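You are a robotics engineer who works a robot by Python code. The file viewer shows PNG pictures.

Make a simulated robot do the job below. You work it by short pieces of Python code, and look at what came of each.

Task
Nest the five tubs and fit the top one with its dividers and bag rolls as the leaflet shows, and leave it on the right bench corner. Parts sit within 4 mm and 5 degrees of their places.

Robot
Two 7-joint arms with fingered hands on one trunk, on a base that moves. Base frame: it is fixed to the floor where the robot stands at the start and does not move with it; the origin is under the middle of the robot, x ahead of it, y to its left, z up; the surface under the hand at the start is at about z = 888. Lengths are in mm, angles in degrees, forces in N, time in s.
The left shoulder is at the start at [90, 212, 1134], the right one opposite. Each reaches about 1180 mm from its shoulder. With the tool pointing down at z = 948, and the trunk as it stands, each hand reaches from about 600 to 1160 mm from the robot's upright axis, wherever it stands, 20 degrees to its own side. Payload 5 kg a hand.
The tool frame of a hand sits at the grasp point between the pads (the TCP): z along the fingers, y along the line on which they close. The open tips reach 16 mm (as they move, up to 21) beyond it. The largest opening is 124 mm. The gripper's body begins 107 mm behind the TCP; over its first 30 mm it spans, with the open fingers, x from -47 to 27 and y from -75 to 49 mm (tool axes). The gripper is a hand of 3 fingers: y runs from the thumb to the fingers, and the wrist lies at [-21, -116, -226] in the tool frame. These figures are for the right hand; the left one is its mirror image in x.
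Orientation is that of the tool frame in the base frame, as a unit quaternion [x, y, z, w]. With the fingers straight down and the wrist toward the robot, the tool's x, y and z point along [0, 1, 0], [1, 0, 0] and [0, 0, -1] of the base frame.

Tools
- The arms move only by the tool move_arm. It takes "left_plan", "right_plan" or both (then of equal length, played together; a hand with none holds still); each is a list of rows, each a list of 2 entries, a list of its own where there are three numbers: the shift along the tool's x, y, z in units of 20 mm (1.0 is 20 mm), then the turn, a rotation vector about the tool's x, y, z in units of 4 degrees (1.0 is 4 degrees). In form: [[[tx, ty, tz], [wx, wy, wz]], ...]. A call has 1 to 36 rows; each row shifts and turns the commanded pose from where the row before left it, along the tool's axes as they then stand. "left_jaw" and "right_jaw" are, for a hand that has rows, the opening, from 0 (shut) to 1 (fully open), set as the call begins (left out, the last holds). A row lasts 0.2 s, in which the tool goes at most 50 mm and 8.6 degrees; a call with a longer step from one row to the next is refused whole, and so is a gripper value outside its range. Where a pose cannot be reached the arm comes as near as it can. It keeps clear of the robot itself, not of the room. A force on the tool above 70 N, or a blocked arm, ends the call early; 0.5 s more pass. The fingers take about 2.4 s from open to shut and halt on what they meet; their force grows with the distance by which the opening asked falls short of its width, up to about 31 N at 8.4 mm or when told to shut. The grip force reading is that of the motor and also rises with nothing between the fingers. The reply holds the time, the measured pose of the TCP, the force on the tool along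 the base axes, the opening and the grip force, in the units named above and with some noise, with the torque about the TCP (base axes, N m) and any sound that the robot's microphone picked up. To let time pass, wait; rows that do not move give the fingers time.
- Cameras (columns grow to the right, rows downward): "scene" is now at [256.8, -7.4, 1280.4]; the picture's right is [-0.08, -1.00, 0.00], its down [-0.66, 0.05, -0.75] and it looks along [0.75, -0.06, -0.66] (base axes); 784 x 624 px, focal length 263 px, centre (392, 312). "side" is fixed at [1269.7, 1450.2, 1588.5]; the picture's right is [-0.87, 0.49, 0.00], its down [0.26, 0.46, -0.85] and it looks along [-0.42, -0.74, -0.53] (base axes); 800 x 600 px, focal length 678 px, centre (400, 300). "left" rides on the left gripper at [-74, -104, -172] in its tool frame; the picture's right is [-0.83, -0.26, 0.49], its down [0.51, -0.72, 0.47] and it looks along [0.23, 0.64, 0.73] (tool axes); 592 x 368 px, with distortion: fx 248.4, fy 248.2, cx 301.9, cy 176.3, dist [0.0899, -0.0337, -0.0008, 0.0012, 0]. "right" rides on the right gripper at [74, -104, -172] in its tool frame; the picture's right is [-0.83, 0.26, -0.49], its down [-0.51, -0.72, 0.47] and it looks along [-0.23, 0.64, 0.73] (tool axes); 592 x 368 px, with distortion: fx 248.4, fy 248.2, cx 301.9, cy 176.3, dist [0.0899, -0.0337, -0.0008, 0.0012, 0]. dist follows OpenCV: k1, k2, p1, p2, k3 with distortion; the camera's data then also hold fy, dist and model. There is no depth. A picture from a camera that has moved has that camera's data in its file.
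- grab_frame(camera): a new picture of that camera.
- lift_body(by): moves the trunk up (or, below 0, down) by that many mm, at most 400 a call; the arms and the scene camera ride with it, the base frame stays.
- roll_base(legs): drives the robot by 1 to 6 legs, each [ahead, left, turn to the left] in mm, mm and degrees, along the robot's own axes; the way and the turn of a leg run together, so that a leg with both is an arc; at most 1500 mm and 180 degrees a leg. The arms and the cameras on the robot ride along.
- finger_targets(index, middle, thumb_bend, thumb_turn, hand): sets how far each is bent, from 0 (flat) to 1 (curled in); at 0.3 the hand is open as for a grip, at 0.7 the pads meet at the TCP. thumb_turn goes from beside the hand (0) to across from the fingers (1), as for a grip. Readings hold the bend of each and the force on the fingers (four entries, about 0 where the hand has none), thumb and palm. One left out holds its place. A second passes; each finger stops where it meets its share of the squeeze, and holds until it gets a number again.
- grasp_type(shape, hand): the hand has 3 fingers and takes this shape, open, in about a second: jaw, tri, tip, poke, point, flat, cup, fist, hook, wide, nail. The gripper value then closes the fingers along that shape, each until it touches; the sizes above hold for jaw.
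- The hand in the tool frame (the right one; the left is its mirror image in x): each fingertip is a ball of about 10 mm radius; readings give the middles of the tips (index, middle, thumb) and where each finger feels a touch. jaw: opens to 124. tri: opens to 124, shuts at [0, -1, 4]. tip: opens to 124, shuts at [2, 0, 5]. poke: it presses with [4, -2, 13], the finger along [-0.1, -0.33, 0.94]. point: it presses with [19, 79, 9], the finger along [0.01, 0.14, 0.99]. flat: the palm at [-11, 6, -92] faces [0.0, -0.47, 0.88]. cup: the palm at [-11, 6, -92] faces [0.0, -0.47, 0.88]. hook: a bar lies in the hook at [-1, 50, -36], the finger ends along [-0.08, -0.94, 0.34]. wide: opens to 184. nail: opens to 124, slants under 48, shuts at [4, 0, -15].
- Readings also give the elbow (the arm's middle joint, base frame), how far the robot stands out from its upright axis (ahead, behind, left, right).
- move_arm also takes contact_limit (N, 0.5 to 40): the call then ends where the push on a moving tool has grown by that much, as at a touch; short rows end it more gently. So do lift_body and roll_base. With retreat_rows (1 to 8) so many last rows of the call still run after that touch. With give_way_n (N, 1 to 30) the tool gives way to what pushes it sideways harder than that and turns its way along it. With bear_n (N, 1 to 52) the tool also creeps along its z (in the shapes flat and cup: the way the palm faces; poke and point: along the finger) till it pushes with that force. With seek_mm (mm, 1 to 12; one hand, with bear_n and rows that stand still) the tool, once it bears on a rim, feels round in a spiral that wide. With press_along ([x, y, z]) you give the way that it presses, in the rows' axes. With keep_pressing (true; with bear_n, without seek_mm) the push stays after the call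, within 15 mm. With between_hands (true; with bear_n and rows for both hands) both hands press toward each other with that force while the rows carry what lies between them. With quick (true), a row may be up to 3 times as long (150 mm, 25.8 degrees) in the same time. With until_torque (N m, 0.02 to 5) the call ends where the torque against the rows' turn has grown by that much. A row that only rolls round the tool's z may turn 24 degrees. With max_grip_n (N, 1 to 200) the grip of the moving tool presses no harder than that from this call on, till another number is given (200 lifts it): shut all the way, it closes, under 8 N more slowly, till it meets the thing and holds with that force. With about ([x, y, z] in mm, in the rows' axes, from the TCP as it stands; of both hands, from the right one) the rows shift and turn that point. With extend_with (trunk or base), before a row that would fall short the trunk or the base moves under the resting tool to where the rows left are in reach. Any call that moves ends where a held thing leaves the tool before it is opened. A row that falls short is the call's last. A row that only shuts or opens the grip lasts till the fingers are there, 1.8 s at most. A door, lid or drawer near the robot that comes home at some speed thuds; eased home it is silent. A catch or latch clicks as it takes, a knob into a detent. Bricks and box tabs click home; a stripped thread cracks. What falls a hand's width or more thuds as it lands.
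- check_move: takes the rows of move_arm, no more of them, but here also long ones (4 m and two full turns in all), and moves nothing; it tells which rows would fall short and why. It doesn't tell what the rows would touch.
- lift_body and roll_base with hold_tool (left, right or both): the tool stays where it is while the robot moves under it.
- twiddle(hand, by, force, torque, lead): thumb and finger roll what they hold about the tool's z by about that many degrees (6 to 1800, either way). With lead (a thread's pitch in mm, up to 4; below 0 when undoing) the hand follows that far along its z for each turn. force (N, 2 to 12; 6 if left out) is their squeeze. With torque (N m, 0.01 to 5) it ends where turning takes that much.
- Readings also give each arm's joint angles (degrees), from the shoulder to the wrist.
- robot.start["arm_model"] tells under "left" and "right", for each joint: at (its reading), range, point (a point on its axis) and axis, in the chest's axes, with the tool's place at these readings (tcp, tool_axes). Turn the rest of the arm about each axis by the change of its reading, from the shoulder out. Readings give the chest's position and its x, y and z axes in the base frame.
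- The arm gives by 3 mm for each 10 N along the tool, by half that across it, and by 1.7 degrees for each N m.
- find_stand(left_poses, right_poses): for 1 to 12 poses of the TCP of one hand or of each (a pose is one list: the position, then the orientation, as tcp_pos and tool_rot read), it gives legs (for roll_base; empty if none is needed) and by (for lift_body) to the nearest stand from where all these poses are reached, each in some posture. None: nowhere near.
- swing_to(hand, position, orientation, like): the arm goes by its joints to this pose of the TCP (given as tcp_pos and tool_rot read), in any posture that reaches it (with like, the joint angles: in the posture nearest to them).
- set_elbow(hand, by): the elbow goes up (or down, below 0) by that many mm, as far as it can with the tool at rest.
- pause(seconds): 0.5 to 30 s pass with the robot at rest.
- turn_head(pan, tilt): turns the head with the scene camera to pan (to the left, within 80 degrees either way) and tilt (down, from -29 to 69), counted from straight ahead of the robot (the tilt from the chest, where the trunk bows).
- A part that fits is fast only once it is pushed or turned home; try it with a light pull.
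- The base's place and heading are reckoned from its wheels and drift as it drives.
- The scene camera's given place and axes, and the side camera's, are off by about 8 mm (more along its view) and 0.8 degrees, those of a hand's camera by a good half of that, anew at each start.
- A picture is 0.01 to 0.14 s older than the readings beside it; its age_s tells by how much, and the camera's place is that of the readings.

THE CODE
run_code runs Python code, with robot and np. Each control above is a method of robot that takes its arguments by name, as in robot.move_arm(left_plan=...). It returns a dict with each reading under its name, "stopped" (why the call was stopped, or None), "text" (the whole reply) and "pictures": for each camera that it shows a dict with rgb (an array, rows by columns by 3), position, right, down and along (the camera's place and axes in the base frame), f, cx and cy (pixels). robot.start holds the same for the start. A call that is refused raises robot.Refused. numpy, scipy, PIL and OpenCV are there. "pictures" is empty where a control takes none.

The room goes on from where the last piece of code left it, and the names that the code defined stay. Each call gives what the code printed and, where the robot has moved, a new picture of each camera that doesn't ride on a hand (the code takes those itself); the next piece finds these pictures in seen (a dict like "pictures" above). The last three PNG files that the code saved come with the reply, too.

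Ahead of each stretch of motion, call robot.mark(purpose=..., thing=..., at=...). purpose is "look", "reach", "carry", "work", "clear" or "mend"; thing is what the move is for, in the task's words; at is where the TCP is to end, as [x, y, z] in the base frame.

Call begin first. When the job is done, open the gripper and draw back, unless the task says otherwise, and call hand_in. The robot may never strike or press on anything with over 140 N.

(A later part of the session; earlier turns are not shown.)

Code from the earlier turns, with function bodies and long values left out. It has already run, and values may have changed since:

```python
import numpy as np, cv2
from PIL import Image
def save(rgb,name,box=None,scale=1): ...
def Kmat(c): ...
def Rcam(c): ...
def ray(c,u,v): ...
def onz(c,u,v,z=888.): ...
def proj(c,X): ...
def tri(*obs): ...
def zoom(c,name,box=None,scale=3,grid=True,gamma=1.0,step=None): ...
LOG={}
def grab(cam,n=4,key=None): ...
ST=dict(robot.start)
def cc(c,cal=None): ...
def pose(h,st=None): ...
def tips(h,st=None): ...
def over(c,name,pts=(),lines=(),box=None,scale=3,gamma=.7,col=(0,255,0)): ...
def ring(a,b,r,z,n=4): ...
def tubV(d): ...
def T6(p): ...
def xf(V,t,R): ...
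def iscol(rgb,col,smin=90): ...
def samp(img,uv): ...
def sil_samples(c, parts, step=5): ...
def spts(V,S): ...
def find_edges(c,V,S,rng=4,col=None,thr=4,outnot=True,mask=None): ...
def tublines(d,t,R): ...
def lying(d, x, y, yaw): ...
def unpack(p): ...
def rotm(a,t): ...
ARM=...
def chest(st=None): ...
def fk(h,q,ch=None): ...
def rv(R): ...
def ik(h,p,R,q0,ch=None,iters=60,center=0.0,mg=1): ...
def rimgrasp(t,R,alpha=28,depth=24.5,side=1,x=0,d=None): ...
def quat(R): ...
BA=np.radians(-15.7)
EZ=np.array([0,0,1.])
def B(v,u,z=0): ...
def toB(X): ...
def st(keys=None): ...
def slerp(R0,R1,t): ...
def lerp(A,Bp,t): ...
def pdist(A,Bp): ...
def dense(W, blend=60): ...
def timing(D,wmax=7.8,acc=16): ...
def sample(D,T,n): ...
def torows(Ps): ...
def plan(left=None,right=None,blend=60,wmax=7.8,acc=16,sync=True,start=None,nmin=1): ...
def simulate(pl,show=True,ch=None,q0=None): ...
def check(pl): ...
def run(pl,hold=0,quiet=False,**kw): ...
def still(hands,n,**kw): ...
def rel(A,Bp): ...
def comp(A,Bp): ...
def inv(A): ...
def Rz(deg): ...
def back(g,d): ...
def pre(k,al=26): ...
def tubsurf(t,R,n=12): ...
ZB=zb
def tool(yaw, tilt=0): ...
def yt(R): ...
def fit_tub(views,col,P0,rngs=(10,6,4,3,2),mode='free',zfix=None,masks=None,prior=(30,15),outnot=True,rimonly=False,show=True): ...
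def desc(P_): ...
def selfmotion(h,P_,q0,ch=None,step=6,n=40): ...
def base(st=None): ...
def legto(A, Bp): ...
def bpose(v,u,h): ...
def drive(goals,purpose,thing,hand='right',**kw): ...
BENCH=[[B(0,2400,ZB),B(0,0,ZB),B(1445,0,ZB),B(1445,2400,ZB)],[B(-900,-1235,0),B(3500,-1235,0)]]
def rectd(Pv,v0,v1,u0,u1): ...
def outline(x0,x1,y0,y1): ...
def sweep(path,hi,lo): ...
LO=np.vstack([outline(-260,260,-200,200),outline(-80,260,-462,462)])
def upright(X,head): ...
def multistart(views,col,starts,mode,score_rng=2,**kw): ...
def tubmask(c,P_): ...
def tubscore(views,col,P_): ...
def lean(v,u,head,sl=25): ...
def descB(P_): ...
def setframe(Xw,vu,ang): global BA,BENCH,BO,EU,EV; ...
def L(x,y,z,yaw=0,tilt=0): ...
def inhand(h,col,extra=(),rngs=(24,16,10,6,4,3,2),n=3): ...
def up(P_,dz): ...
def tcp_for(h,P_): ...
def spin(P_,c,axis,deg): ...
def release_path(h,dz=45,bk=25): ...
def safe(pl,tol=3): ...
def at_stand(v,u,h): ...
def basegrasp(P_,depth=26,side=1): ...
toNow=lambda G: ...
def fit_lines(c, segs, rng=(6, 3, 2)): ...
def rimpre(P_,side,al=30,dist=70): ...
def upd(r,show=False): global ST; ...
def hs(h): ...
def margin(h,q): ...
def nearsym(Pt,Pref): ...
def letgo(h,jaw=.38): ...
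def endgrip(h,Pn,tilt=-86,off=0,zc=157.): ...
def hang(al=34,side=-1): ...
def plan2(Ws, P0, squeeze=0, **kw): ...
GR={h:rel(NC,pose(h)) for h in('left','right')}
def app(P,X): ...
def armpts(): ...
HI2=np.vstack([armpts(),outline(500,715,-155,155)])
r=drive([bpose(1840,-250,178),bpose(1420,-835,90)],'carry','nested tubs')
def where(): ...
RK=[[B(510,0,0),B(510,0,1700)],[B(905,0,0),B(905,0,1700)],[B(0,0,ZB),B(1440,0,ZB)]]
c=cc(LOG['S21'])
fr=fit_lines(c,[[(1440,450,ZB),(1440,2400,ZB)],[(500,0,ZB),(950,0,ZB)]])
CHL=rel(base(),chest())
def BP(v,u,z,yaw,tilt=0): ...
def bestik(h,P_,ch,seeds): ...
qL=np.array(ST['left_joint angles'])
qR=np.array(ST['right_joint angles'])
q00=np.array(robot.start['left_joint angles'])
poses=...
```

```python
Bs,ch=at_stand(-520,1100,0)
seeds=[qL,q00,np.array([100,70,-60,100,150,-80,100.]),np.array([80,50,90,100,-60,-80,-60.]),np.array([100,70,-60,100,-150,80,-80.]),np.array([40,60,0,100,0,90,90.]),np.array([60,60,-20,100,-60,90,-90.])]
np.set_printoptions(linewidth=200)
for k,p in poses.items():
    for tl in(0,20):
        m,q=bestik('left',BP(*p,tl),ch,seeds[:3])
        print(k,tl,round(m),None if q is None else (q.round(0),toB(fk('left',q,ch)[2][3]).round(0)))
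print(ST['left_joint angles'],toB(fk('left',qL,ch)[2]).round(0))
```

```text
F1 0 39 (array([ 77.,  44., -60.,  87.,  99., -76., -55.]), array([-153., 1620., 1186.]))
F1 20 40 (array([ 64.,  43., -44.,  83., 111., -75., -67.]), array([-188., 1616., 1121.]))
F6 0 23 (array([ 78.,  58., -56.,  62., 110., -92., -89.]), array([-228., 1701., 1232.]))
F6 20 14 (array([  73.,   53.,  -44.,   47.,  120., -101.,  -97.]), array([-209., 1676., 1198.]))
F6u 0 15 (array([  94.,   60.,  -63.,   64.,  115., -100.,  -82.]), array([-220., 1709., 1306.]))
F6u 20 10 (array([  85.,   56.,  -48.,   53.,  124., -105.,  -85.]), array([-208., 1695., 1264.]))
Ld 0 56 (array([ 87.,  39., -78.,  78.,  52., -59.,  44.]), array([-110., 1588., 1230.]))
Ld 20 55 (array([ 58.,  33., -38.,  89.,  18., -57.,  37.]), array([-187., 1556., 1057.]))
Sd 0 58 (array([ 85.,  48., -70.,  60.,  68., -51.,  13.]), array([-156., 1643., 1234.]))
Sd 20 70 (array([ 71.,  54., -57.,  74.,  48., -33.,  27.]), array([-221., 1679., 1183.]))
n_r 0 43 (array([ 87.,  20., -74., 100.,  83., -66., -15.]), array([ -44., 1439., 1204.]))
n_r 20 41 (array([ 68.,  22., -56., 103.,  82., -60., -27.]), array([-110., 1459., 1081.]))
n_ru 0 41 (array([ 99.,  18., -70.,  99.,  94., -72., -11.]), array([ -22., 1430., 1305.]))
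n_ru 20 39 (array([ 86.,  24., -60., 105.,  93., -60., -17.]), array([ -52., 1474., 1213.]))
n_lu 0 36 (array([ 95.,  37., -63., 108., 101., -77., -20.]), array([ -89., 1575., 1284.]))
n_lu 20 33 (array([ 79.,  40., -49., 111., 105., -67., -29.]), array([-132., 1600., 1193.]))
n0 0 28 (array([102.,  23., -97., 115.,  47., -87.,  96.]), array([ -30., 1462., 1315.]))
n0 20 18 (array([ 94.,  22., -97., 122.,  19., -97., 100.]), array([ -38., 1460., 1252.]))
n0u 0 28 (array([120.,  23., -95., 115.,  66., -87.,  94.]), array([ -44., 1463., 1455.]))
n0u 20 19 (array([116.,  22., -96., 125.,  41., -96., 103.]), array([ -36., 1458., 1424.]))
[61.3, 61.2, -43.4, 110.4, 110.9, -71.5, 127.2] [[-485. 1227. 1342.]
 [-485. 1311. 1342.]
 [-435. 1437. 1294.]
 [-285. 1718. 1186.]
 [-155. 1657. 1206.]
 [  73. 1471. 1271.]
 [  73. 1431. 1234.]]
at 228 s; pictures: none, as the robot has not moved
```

```python
r=drive([bpose(0,-845,90)],'carry','nested tubs')
print(where()); hs('left'); hs('right')
c=cc(grab('scene',2,'S22'))
over(c,'a.png',lines=BENCH,scale=1.6)
```

```text
legs [[42.4, 1433.4, -2.78]]
[] goal [   61.7 -1365.8    75.4] got [93.7, -1353.4, 73.8]
(np.float64(27.8), np.float64(-825.0), np.float64(88.4))
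left w 50.9 g 30.7 ff [30.9, 24.5, 0.0, 0.0, 26.6, 0.1] tips [[-8.5, 37.6, 4.9], [16.0, 37.8, 3.7], [0.2, -33.4, 3.1]] touch [[-7.7, 34.8, 6.9], [18.9, 38.2, 13.5], [-0.1, -27.6, 4.6]] F [-6.8, 2.7, -6.6] M [0.11, 0.34, 0.02]
right w 55.1 g 30.8 ff [21.0, 12.2, 0.0, 0.2, 26.6, 0.1] tips [[8.2, 38.5, 4.5], [-15.4, 39.7, 5.1], [0.4, -39.3, 3.7]] touch [[8.3, 33.0, 5.7], [-15.3, 33.8, 5.6], [1.3, -34.3, 4.2]] F [6.3, -2.5, -5.6] M [-0.01, -0.24, 0.05]
at 263 s; pictures: scene, side, a.png
```

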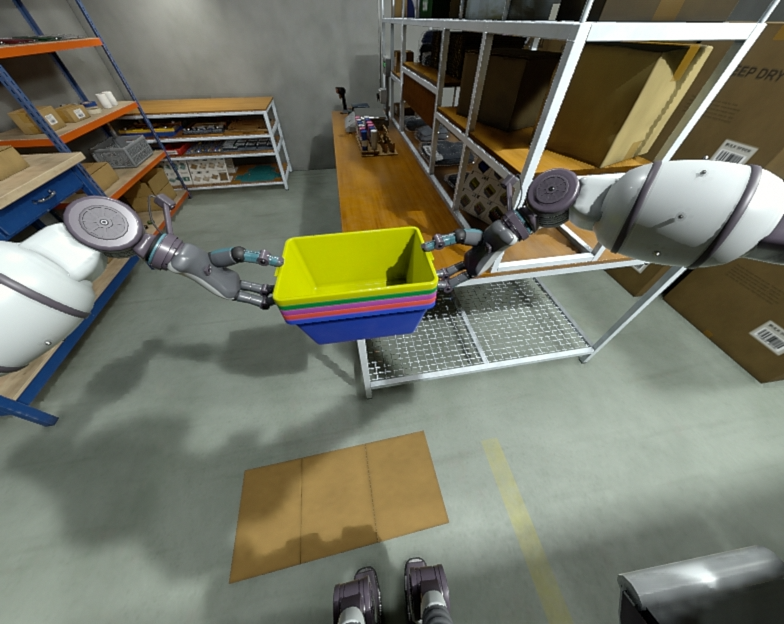

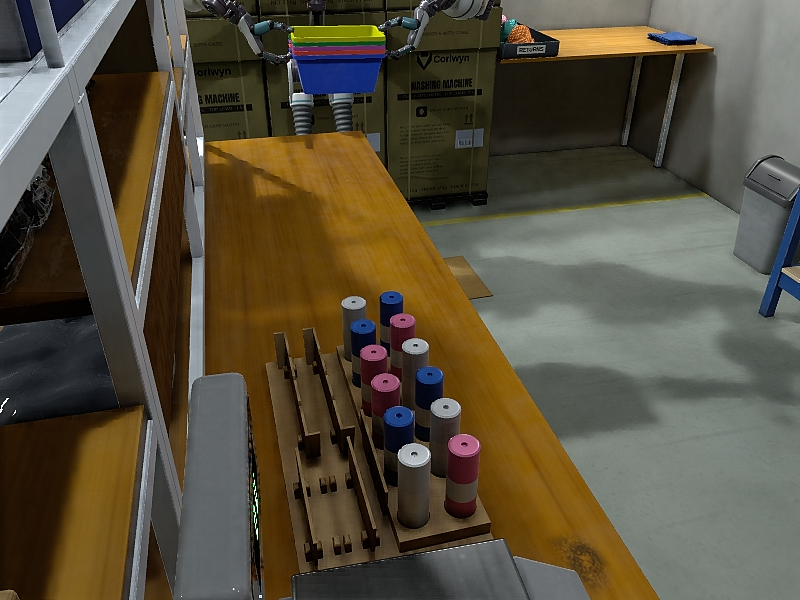

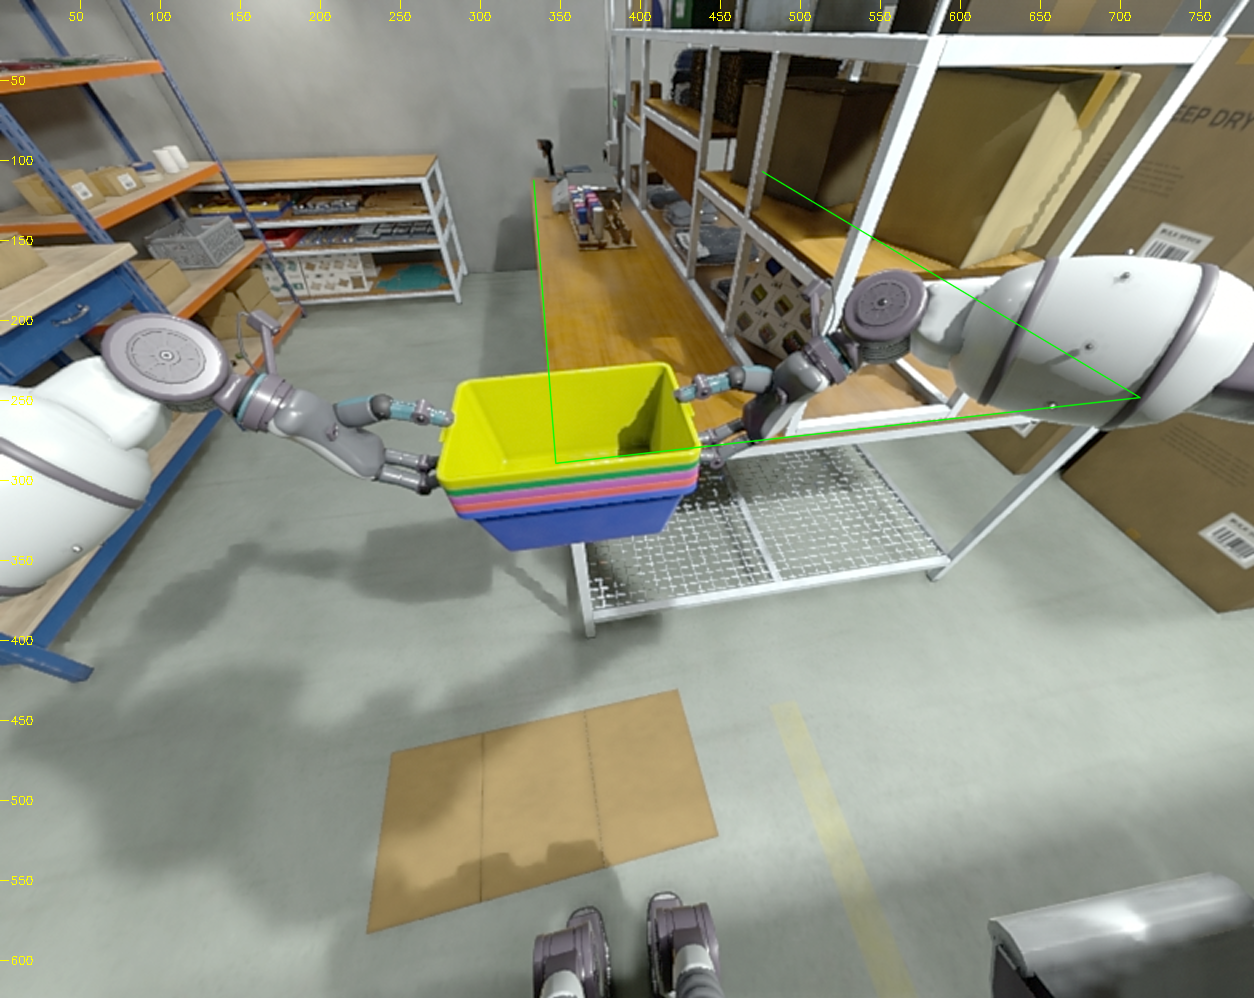

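```python
cl=grab('left',2,'L22'); cr=grab('right',2,'R22'); cs=LOG['S22']; cd=grab('side',3,'D22')
def tile(ims,name,cols=2):
    H=max(i.shape[0] for i in ims); W=max(i.shape[1] for i in ims); rows=(len(ims)+cols-1)//cols
    out=np.zeros((H*rows,W*cols,3),np.uint8)
    for k,i in enumerate(ims): out[(k//cols)*H:(k//cols)*H+i.shape[0],(k%cols)*W:(k%cols)*W+i.shape[1]]=i
    Image.fromarray(out).save(name)
tile([zoom(LOG['L20'],None,(150,40,450,280),2.5),zoom(cl,None,(150,40,450,280),2.5),zoom(LOG['R20'],None,(150,40,450,280),2.5),zoom(cr,None,(150,40,450,280),2.5)],'a.png')
tile([zoom(LOG['S_now'],None,(220,230,320,330),6),zoom(cs,None,(220,230,320,330),6),zoom(LOG['S_now'],None,(390,220,490,320),6),zoom(cs,None,(390,220,490,320),6)],'b.png')
zoom(cd,'c.png',(230,0,450,110),6)
```

```text
at 266 s; pictures: a.png, b.png, c.png
```

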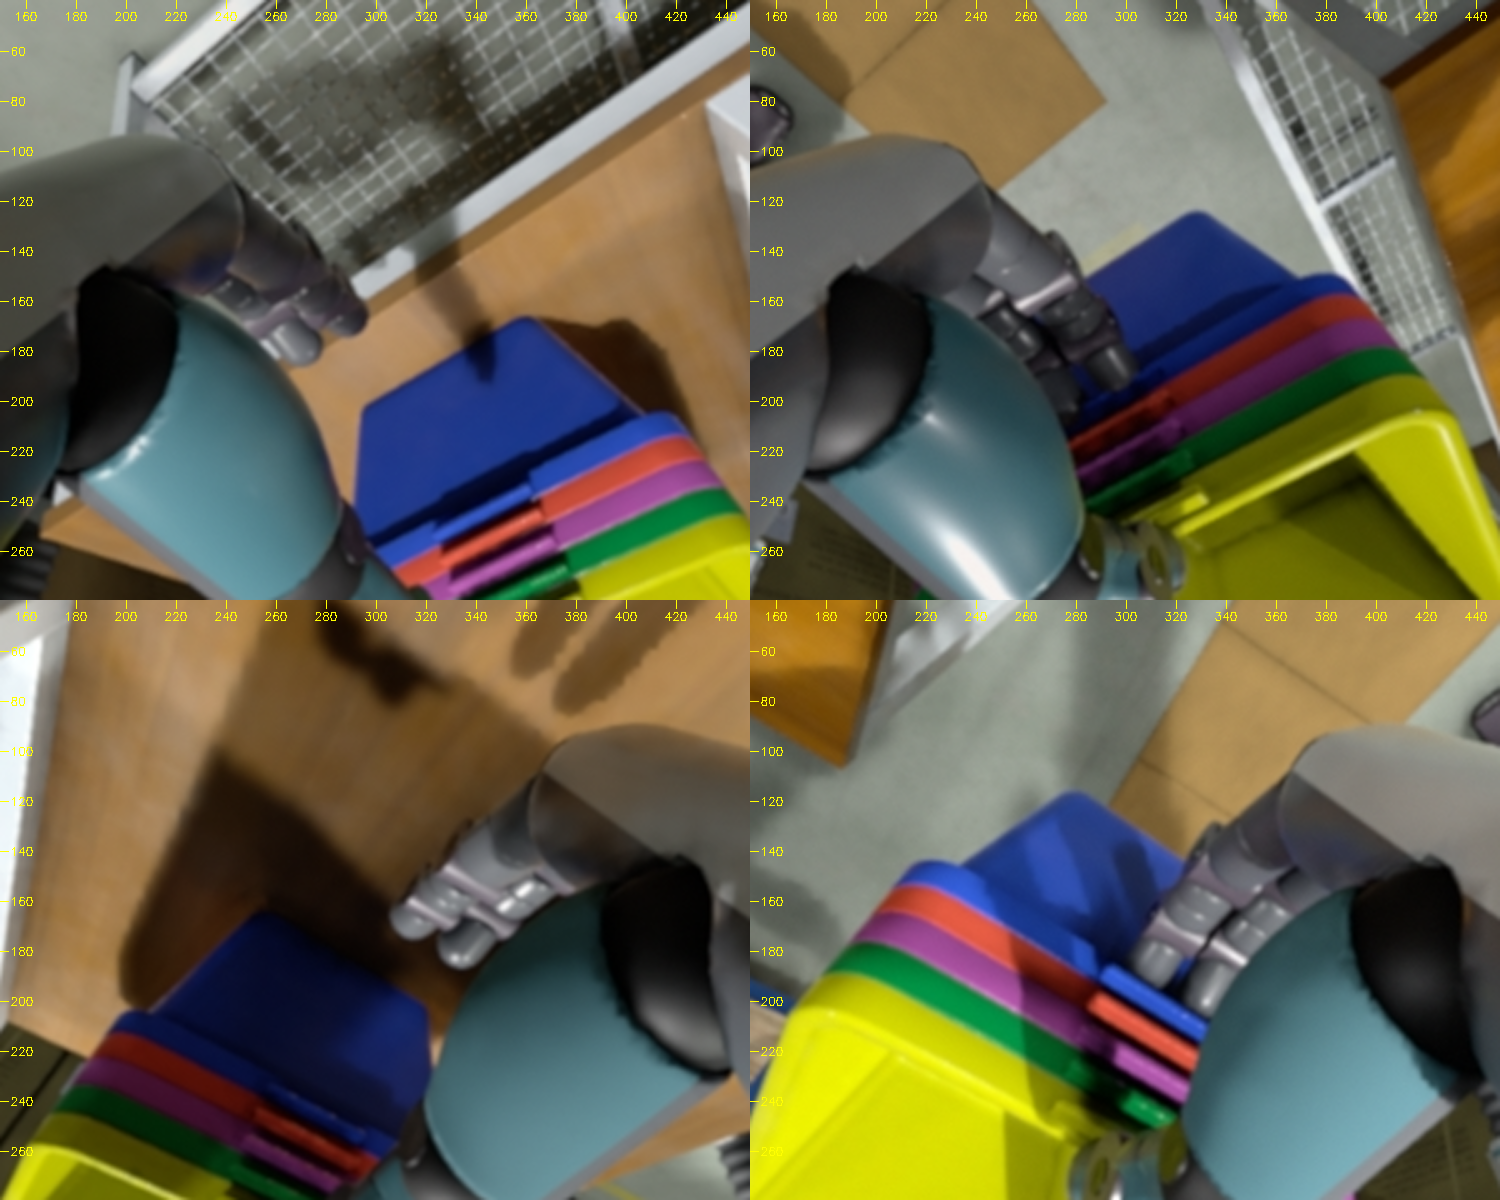

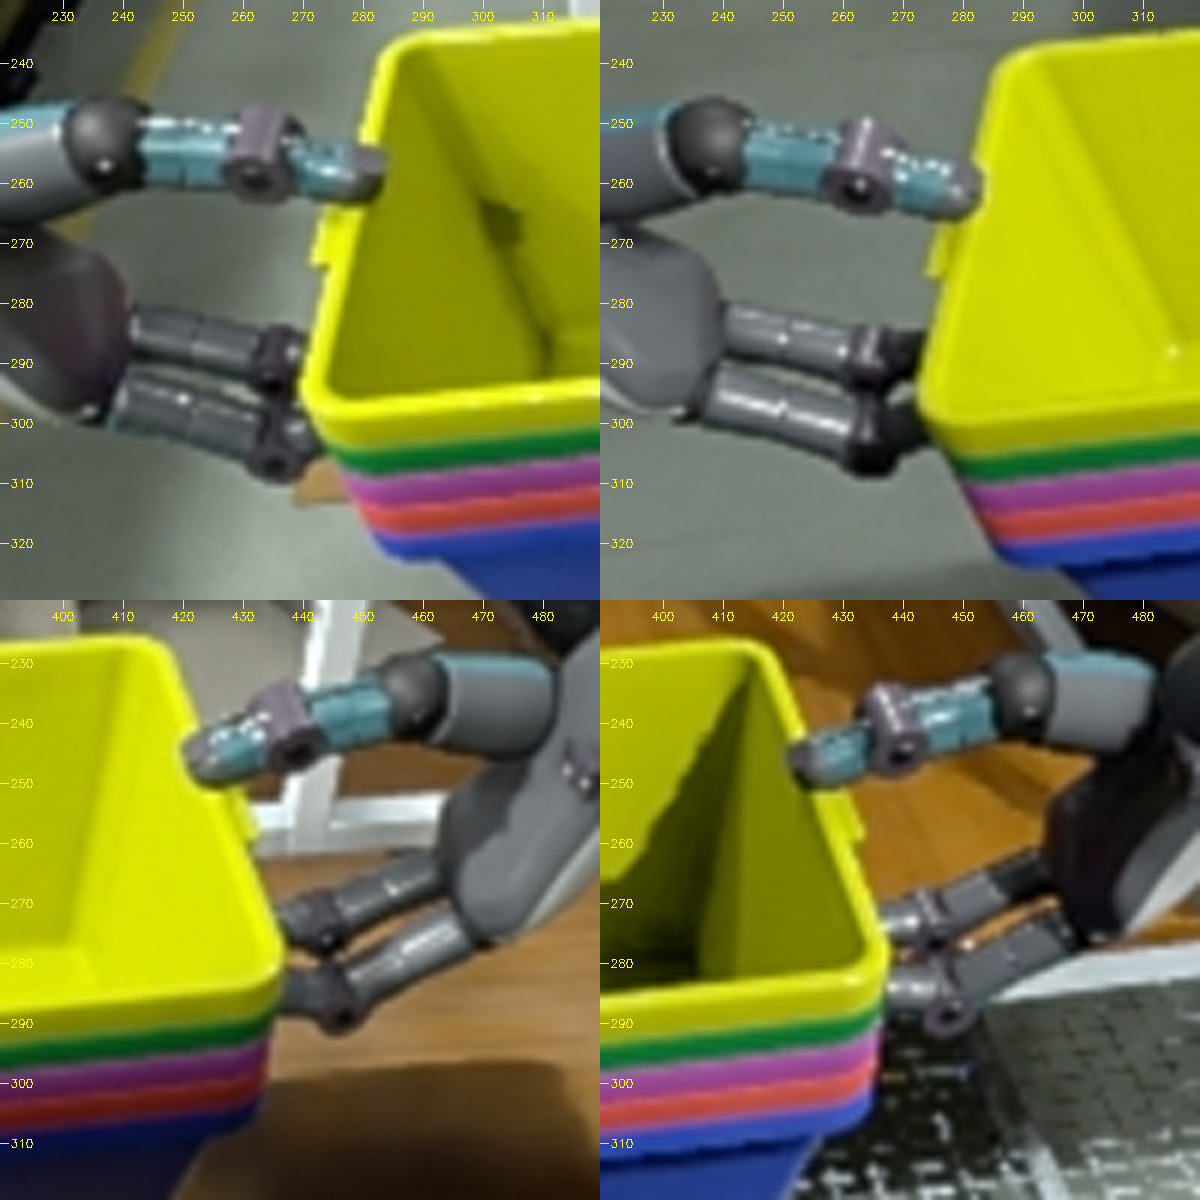

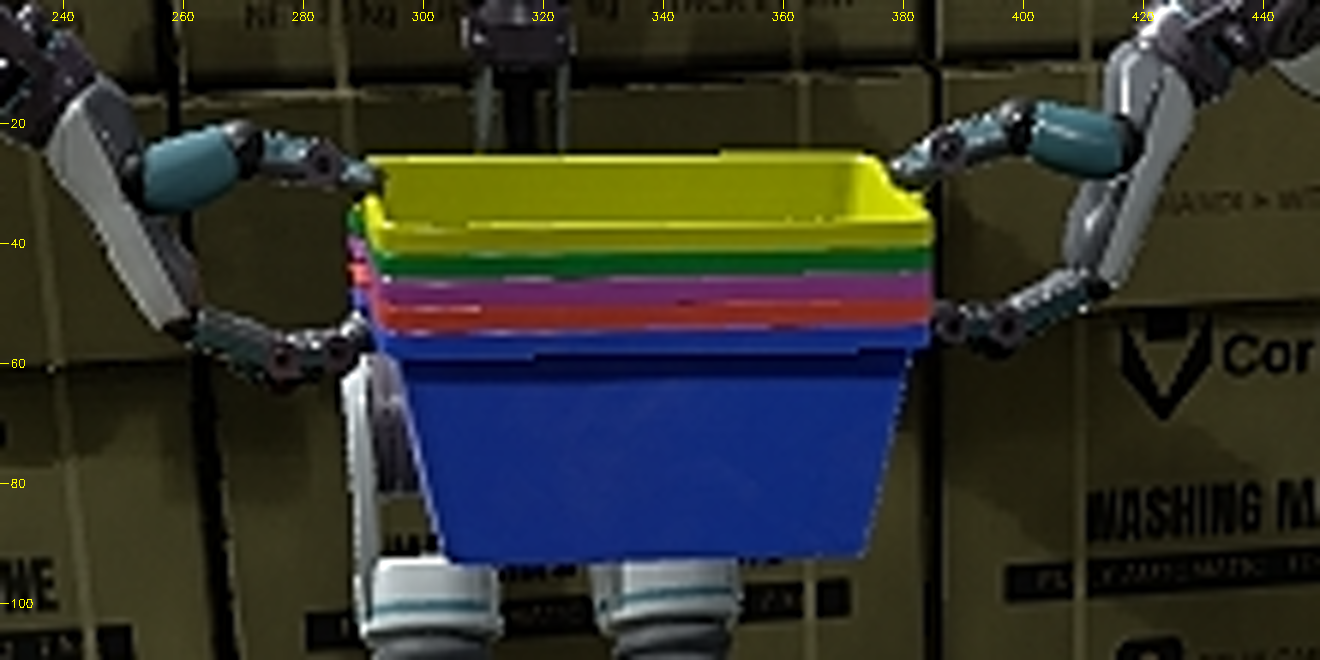

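```python
for k in('S_now','S21','S22'):
    s=LOG[k]['state']; a=pose('left',s); b=pose('right',s); Bi=inv(base(s))
    print(k,np.linalg.norm(a[0]-b[0]).round(1),app(Bi,a[0]).round(1),app(Bi,b[0]).round(1),(Bi[1]@a[1][:,2]).round(3),(Bi[1]@b[1][:,2]).round(3),Bi[1]@s['left_wrist_force'],Bi[1]@s['right_wrist_force'])
c=cc(LOG['S22'])
fr=fit_lines(c,[[(0,450,ZB),(0,2400,ZB)],[(560,0,ZB),(950,0,ZB)]]); print(fr, toB(fr[0]))
cur=where()
def nestpath(path):
    out=[]
    for A,Bq in zip(path[:-1],path[1:]):
        a,l,th=legto(A,Bq); Pq=np.array(A,float)
        for i in range(50):
            Pq[:2]+=(Rz(Pq[2]+th/100)@[a/50,l/50,0])[:2]; Pq[2]+=th/50
            if i%10==9: out.append((Pq[:2]+(Rz(Pq[2])@[610,0,0])[:2]).round())
    return np.array(out).tolist()
for path in ([cur,(-480,-100,5),(-490,1100,0)],[cur,(-260,-400,50),(-490,170,0),(-490,1100,0)],[cur,(-490,150,0),(-490,1100,0)]):
    print([sweep(path[i:i+2],HI2,LO) for i in range(len(path)-1)]); print([legto(a,b) for a,b in zip(path[:-1],path[1:])]); print(nestpath(path))
```

```text
S_now 310.9 [ 614.1  156.5 1137. ] [ 613.  -154.5 1138.3] [ 0.  -1.  -0.1] [-0.   1.  -0.1] [-0.2  7.5 -5.7] [ 0.4 -7.7 -6.3]
S21 310.4 [ 614.5  155.3 1135.5] [ 613.9 -155.  1137.3] [ 0.  -1.  -0.1] [-0.   1.  -0.1] [-0.9  8.  -6.1] [ 1.  -8.3 -6.4]
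S22 316.5 [ 616.8  164.3 1134.5] [ 616.3 -152.2 1134.2] [ 0.  -1.  -0.1] [-0.   1.  -0.1] [ 0.7  7.3 -6.6] [-0.6 -6.7 -5.6]
frame shift [-4.5 -0.2  0.4] 80 0.22
(array([814.6,  46.4,   0. ]), array([377.5, 712.5]), np.float64(-14.158885240574765)) [373.2 711.2   0. ]
[{'box1': 1689, 'box2': 1825, 'pallets': 139, 'rack': 169, 'bench': 226}, {'box1': 2170, 'box2': 1975, 'pallets': 443, 'rack': 274, 'bench': 216}]
[[196.2, 948.3, -83.4], [42.4, 1199.7, -5.0]]
[[40.0, -175.0], [46.0, -134.0], [65.0, -98.0], [92.0, -68.0], [128.0, -47.0], [118.0, 182.0], [113.0, 412.0], [111.0, 641.0], [114.0, 871.0], [120.0, 1100.0]]
[{'box1': 1680, 'box2': 1812, 'pallets': 143, 'rack': 114, 'bench': 210}, {'box1': 1921, 'box2': 1848, 'pallets': 475, 'rack': 120, 'bench': 193}, {'box1': 2189, 'box2': 1975, 'pallets': 684, 'rack': 285, 'bench': 230}]
[[300.7, 427.9, -38.4], [33.5, 633.7, -50.0], [0.0, 930.0, 0.0]]
[[47.0, -155.0], [57.0, -96.0], [74.0, -38.0], [100.0, 17.0], [132.0, 67.0], [123.0, 86.0], [116.0, 107.0], [114.0, 128.0], [115.0, 149.0], [120.0, 170.0], [120.0, 356.0], [120.0, 542.0], [120.0, 728.0], [120.0, 914.0], [120.0, 1100.0]]
[{'box1': 1692, 'box2': 1827, 'pallets': 142, 'rack': 168, 'bench': 230}, {'box1': 2189, 'box2': 1975, 'pallets': 664, 'rack': 285, 'bench': 230}]
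[[341.4, 1172.9, -88.4], [0.0, 950.0, 0.0]]
[[12.0, -140.0], [3.0, -58.0], [20.0, 22.0], [60.0, 94.0], [120.0, 150.0], [120.0, 340.0], [120.0, 530.0], [120.0, 720.0], [120.0, 910.0], [120.0, 1100.0]]
at 266 s; pictures: none, as the robot has not moved
```

```python
setframe(*fr)
def nestpose():
    a=pose('left'); b=pose('right'); X=a[0]-b[0]; yaw=np.degrees(np.arctan2(X[1],X[0])); return ((a[0]+b[0])/2-EZ*154,Rz(yaw))
P0=nestpose(); P1=(P0[0]-EZ*45,P0[1])
pl=plan2([P1],P0,squeeze=2.0); safe(pl)
robot.mark(purpose='mend',thing='nested tubs',at=pl['left'][-1][0].round().tolist())
r=run(pl,hold=2); hs('left'); hs('right'); print(np.linalg.norm(pose('left')[0]-pose('right')[0]),ST['left_mean force'],ST['right_mean force'])
```

```text
| left joints allow a turn about the tool's z of: [280.0, -90.0] right joints allow a turn about the tool's z of: [90.0, -280.0]
left off [-1.1  1.4  0.8] ang 0.3
right off [ 1.7 -1.9  1.6] ang 0.2
left w 50.3 g 30.9 ff [34.9, 22.7, 0.1, 0.0, 25.8, 0.0] tips [[-8.5, 39.1, 5.2], [15.6, 36.6, 4.3], [0.2, -33.4, 3.1]] touch [[-8.0, 34.5, 7.0], [18.9, 37.3, 12.8], [0.0, -27.8, 4.0]] F [-11.4, 4.0, -6.9] M [0.17, 0.45, 0.11]
right w 55.5 g 30.4 ff [21.9, 13.5, 0.0, 0.1, 27.5, 0.1] tips [[8.2, 38.5, 4.5], [-15.5, 39.5, 4.3], [0.4, -39.3, 3.7]] touch [[9.1, 32.5, 5.9], [-13.5, 33.5, 6.9], [1.3, -34.2, 3.7]] F [11.1, -3.9, -5.4] M [-0.05, -0.19, 0.02]
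316.2076849161007 [-10.91, 3.29, -7.05] [11.46, -3.34, -5.42]
at 270 s; pictures: scene, side
```

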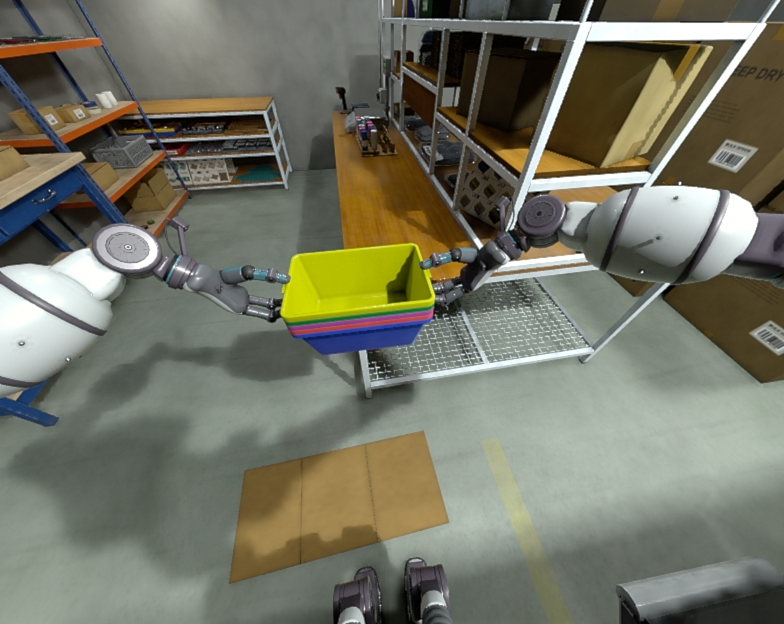

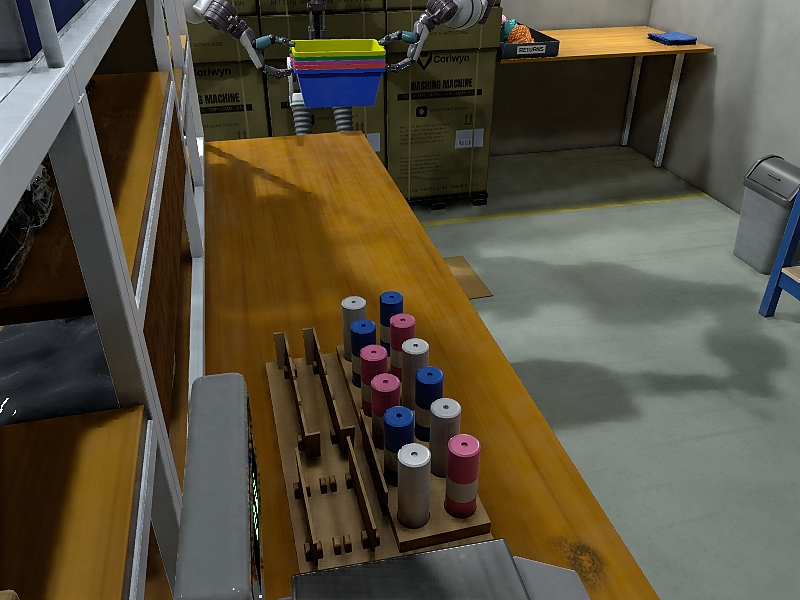

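```python
cur=where(); print(sweep([cur,(-470,200,0)],HI2,LO),nestpath([cur,(-470,200,0)]))
r=drive([bpose(-470,200,0)],'carry','nested tubs')
print(where()); hs('left'); hs('right'); print(np.linalg.norm(pose('left')[0]-pose('right')[0]))
c=cc(grab('scene',2,'S23'))
over(c,'a.png',lines=BENCH,scale=1.6)
```

```text
{'box1': 1698, 'box2': 1831, 'pallets': 145, 'rack': 167, 'bench': 210} [[8.0, -125.0], [1.0, -32.0], [22.0, 58.0], [70.0, 138.0], [140.0, 200.0]]
legs [[393.3, 1189.1, -87.96]]
['cut short: leg 1'] goal [-132.5 -243.3  -14.2] got [-145.7, -224.0, -14.5]
(np.float64(-487.5), np.float64(215.4), np.float64(-0.3))
left w 49.9 g 31.0 ff [33.8, 23.0, 0.0, 0.0, 26.8, 0.0] tips [[-8.5, 39.1, 5.2], [15.6, 36.6, 4.3], [-1.1, -33.8, 3.2]] touch [[-7.8, 34.4, 6.8], [19.1, 37.4, 13.3], [0.3, -27.6, 3.5]] F [4.4, 11.4, -5.7] M [0.36, -0.12, 0.15]
right w 55.4 g 30.8 ff [22.3, 13.8, 0.0, 0.0, 26.7, 0.1] tips [[8.3, 39.2, 5.2], [-16.0, 40.2, 5.5], [0.4, -39.3, 3.7]] touch [[7.4, 32.5, 5.4], [-14.5, 34.2, 7.6], [0.1, -33.3, 4.2]] F [-5.2, -11.4, -5.8] M [-0.23, 0.08, 0.05]
316.44244342376066
at 305 s; pictures: scene, side, a.png
```

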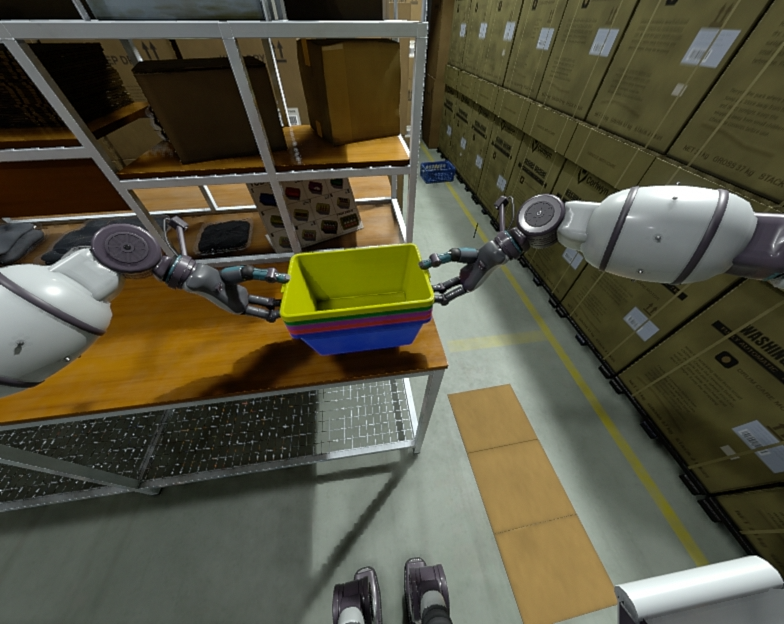

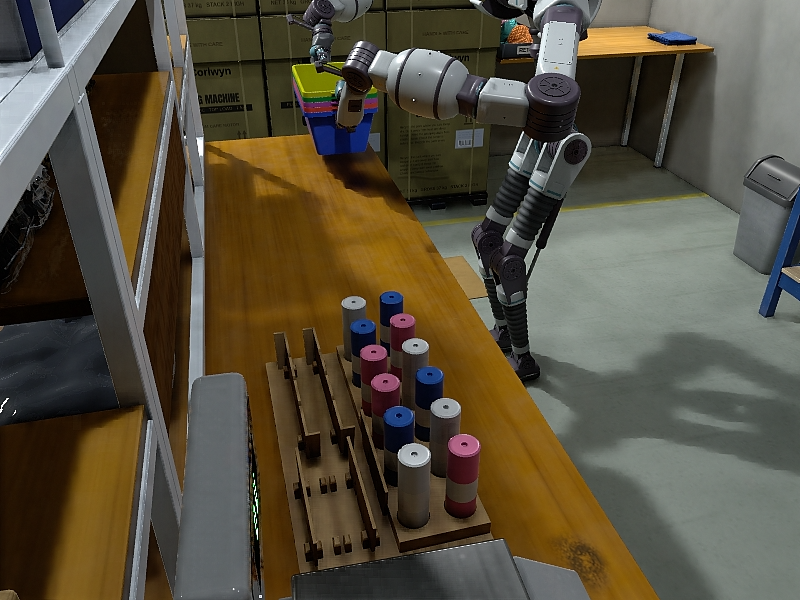

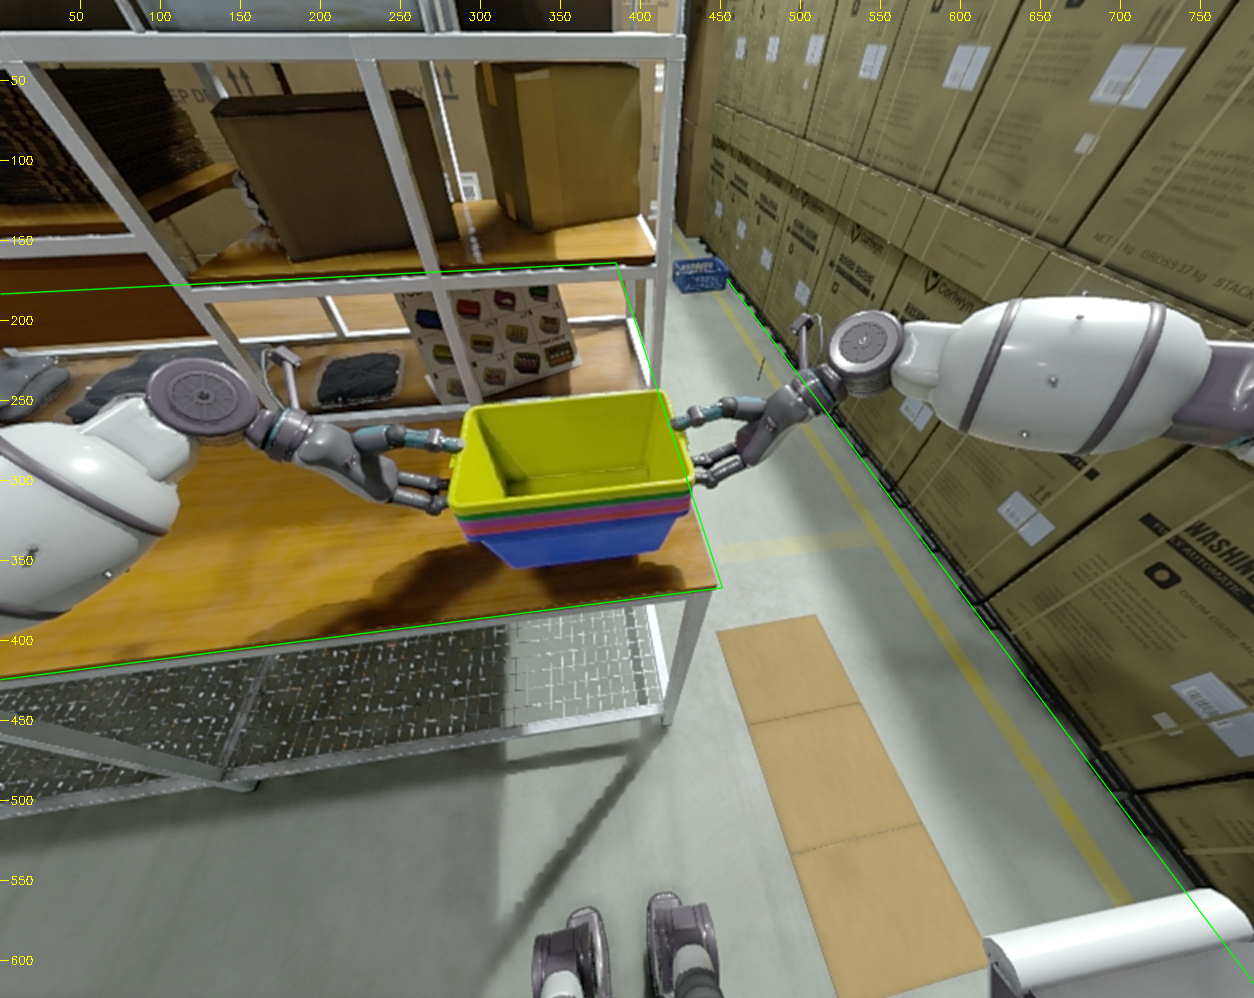

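```python
c=cc(LOG['S23'])
fr=fit_lines(c,[[(0,20,ZB),(0,950,ZB)],[(10,0,ZB),(130,0,ZB)]]); print(fr, toB(fr[0])); setframe(*fr); print(where())
c=grab('scene',6,'S23'); zoom(c,'a.png',(240,165,380,260),9,gamma=.7)
for k in('S0','S1','R0','L0','S2'):
    print(k,LOG[k]['position'])
tile([zoom(LOG[k],None,None,1) for k in('S0','S1','R0','L0')],'b.png')
import os; print(os.listdir('.'))
```

```text
frame shift [-2.6  6.2  0. ] 80 0.12
(array([ 365. , -319.4,    0. ]), array([ 35. , 242.5]), np.float64(-14.119843019222708)) [ 31.  247.9   0. ]
(np.float64(-483.5), np.float64(210.4), np.float64(-0.4))
S0 [ 256.8   -7.4 1280.4]
S1 [ 235.5   70.4 1299.4]
R0 [ 590.5   80.  1351.7]
L0 [ 334.4  517.6 1318.2]
S2 [ 216.2  -72.5 1274.5]
['now.json', '.link', '.new', 'a.png', '.mark', 'c.png', '.shown', 'printed.txt', 'pics', 'b.png']
at 307 s; pictures: a.png, b.png
```

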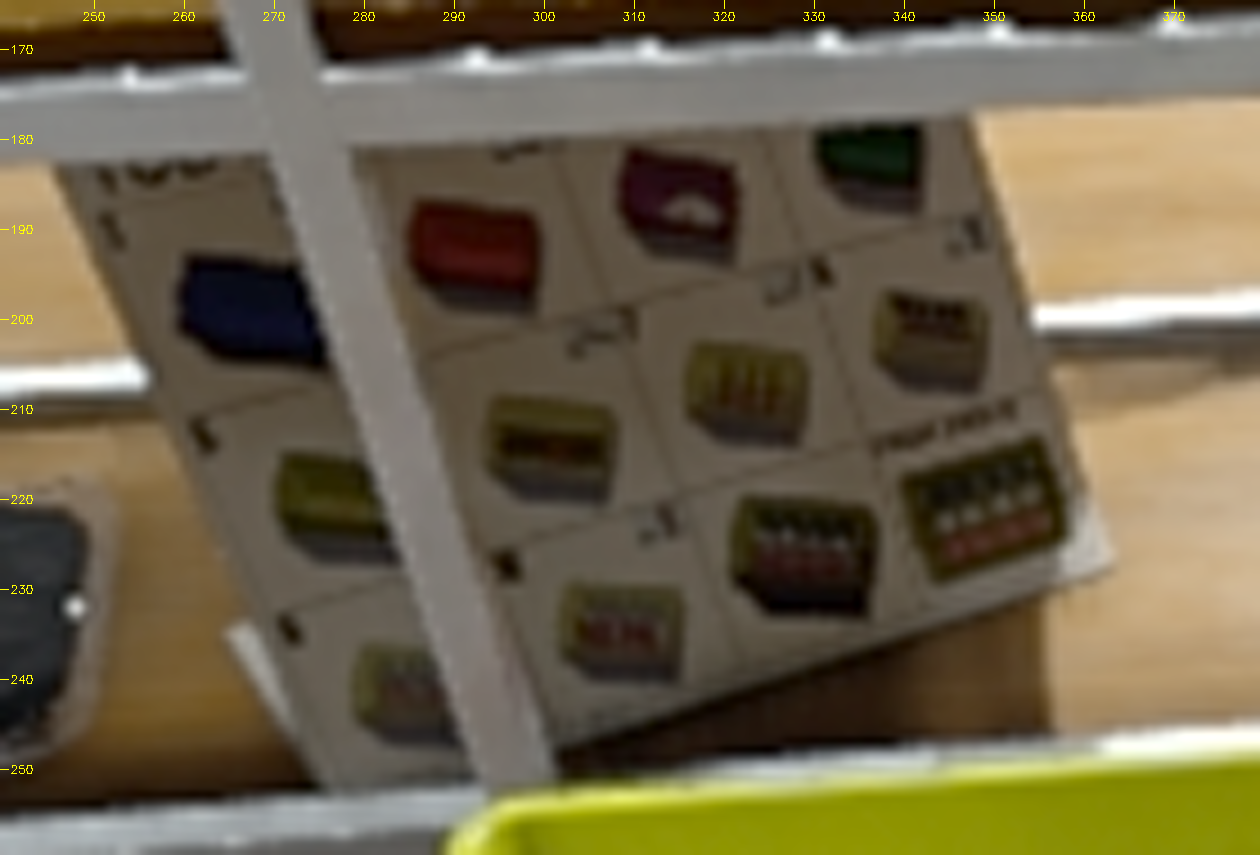

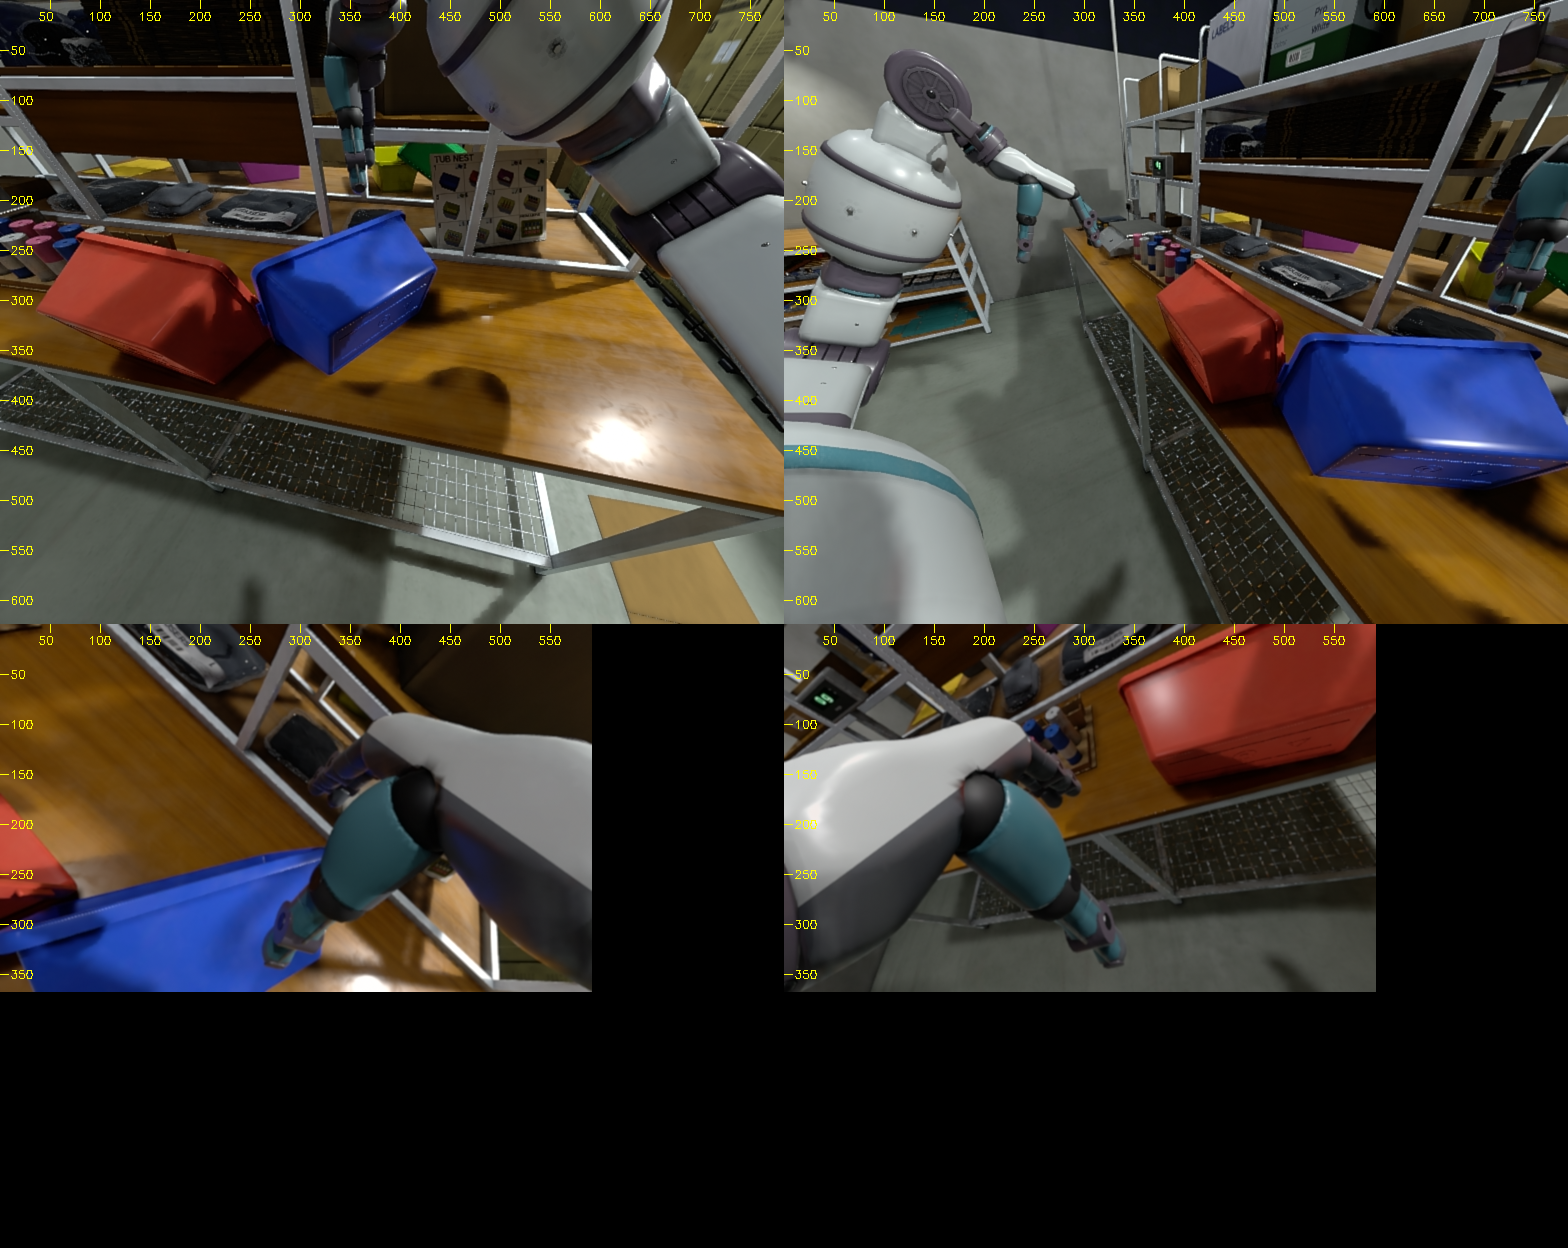

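```python
tile([zoom(LOG[k],None,None,1) for k in('S2','S3','S4','S6')],'a.png')
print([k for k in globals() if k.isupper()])
```

```text
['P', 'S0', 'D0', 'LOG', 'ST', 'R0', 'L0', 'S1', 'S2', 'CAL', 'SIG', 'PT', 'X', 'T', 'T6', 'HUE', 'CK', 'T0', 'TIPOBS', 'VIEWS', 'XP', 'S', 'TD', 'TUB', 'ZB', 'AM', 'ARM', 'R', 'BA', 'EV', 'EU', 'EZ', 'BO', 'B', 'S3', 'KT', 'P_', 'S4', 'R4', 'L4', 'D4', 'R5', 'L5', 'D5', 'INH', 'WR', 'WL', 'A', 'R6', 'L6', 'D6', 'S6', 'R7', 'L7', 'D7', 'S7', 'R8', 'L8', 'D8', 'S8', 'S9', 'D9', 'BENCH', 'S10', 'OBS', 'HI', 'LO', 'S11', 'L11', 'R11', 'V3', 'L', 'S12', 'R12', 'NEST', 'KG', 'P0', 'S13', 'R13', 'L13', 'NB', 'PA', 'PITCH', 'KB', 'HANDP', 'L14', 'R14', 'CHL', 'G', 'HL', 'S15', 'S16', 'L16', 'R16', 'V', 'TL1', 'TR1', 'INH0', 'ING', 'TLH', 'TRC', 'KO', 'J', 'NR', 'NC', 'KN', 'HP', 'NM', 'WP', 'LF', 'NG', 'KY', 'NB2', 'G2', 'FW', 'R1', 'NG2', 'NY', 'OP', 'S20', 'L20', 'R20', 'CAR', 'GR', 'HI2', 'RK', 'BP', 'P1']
at 307 s; pictures: a.png
```

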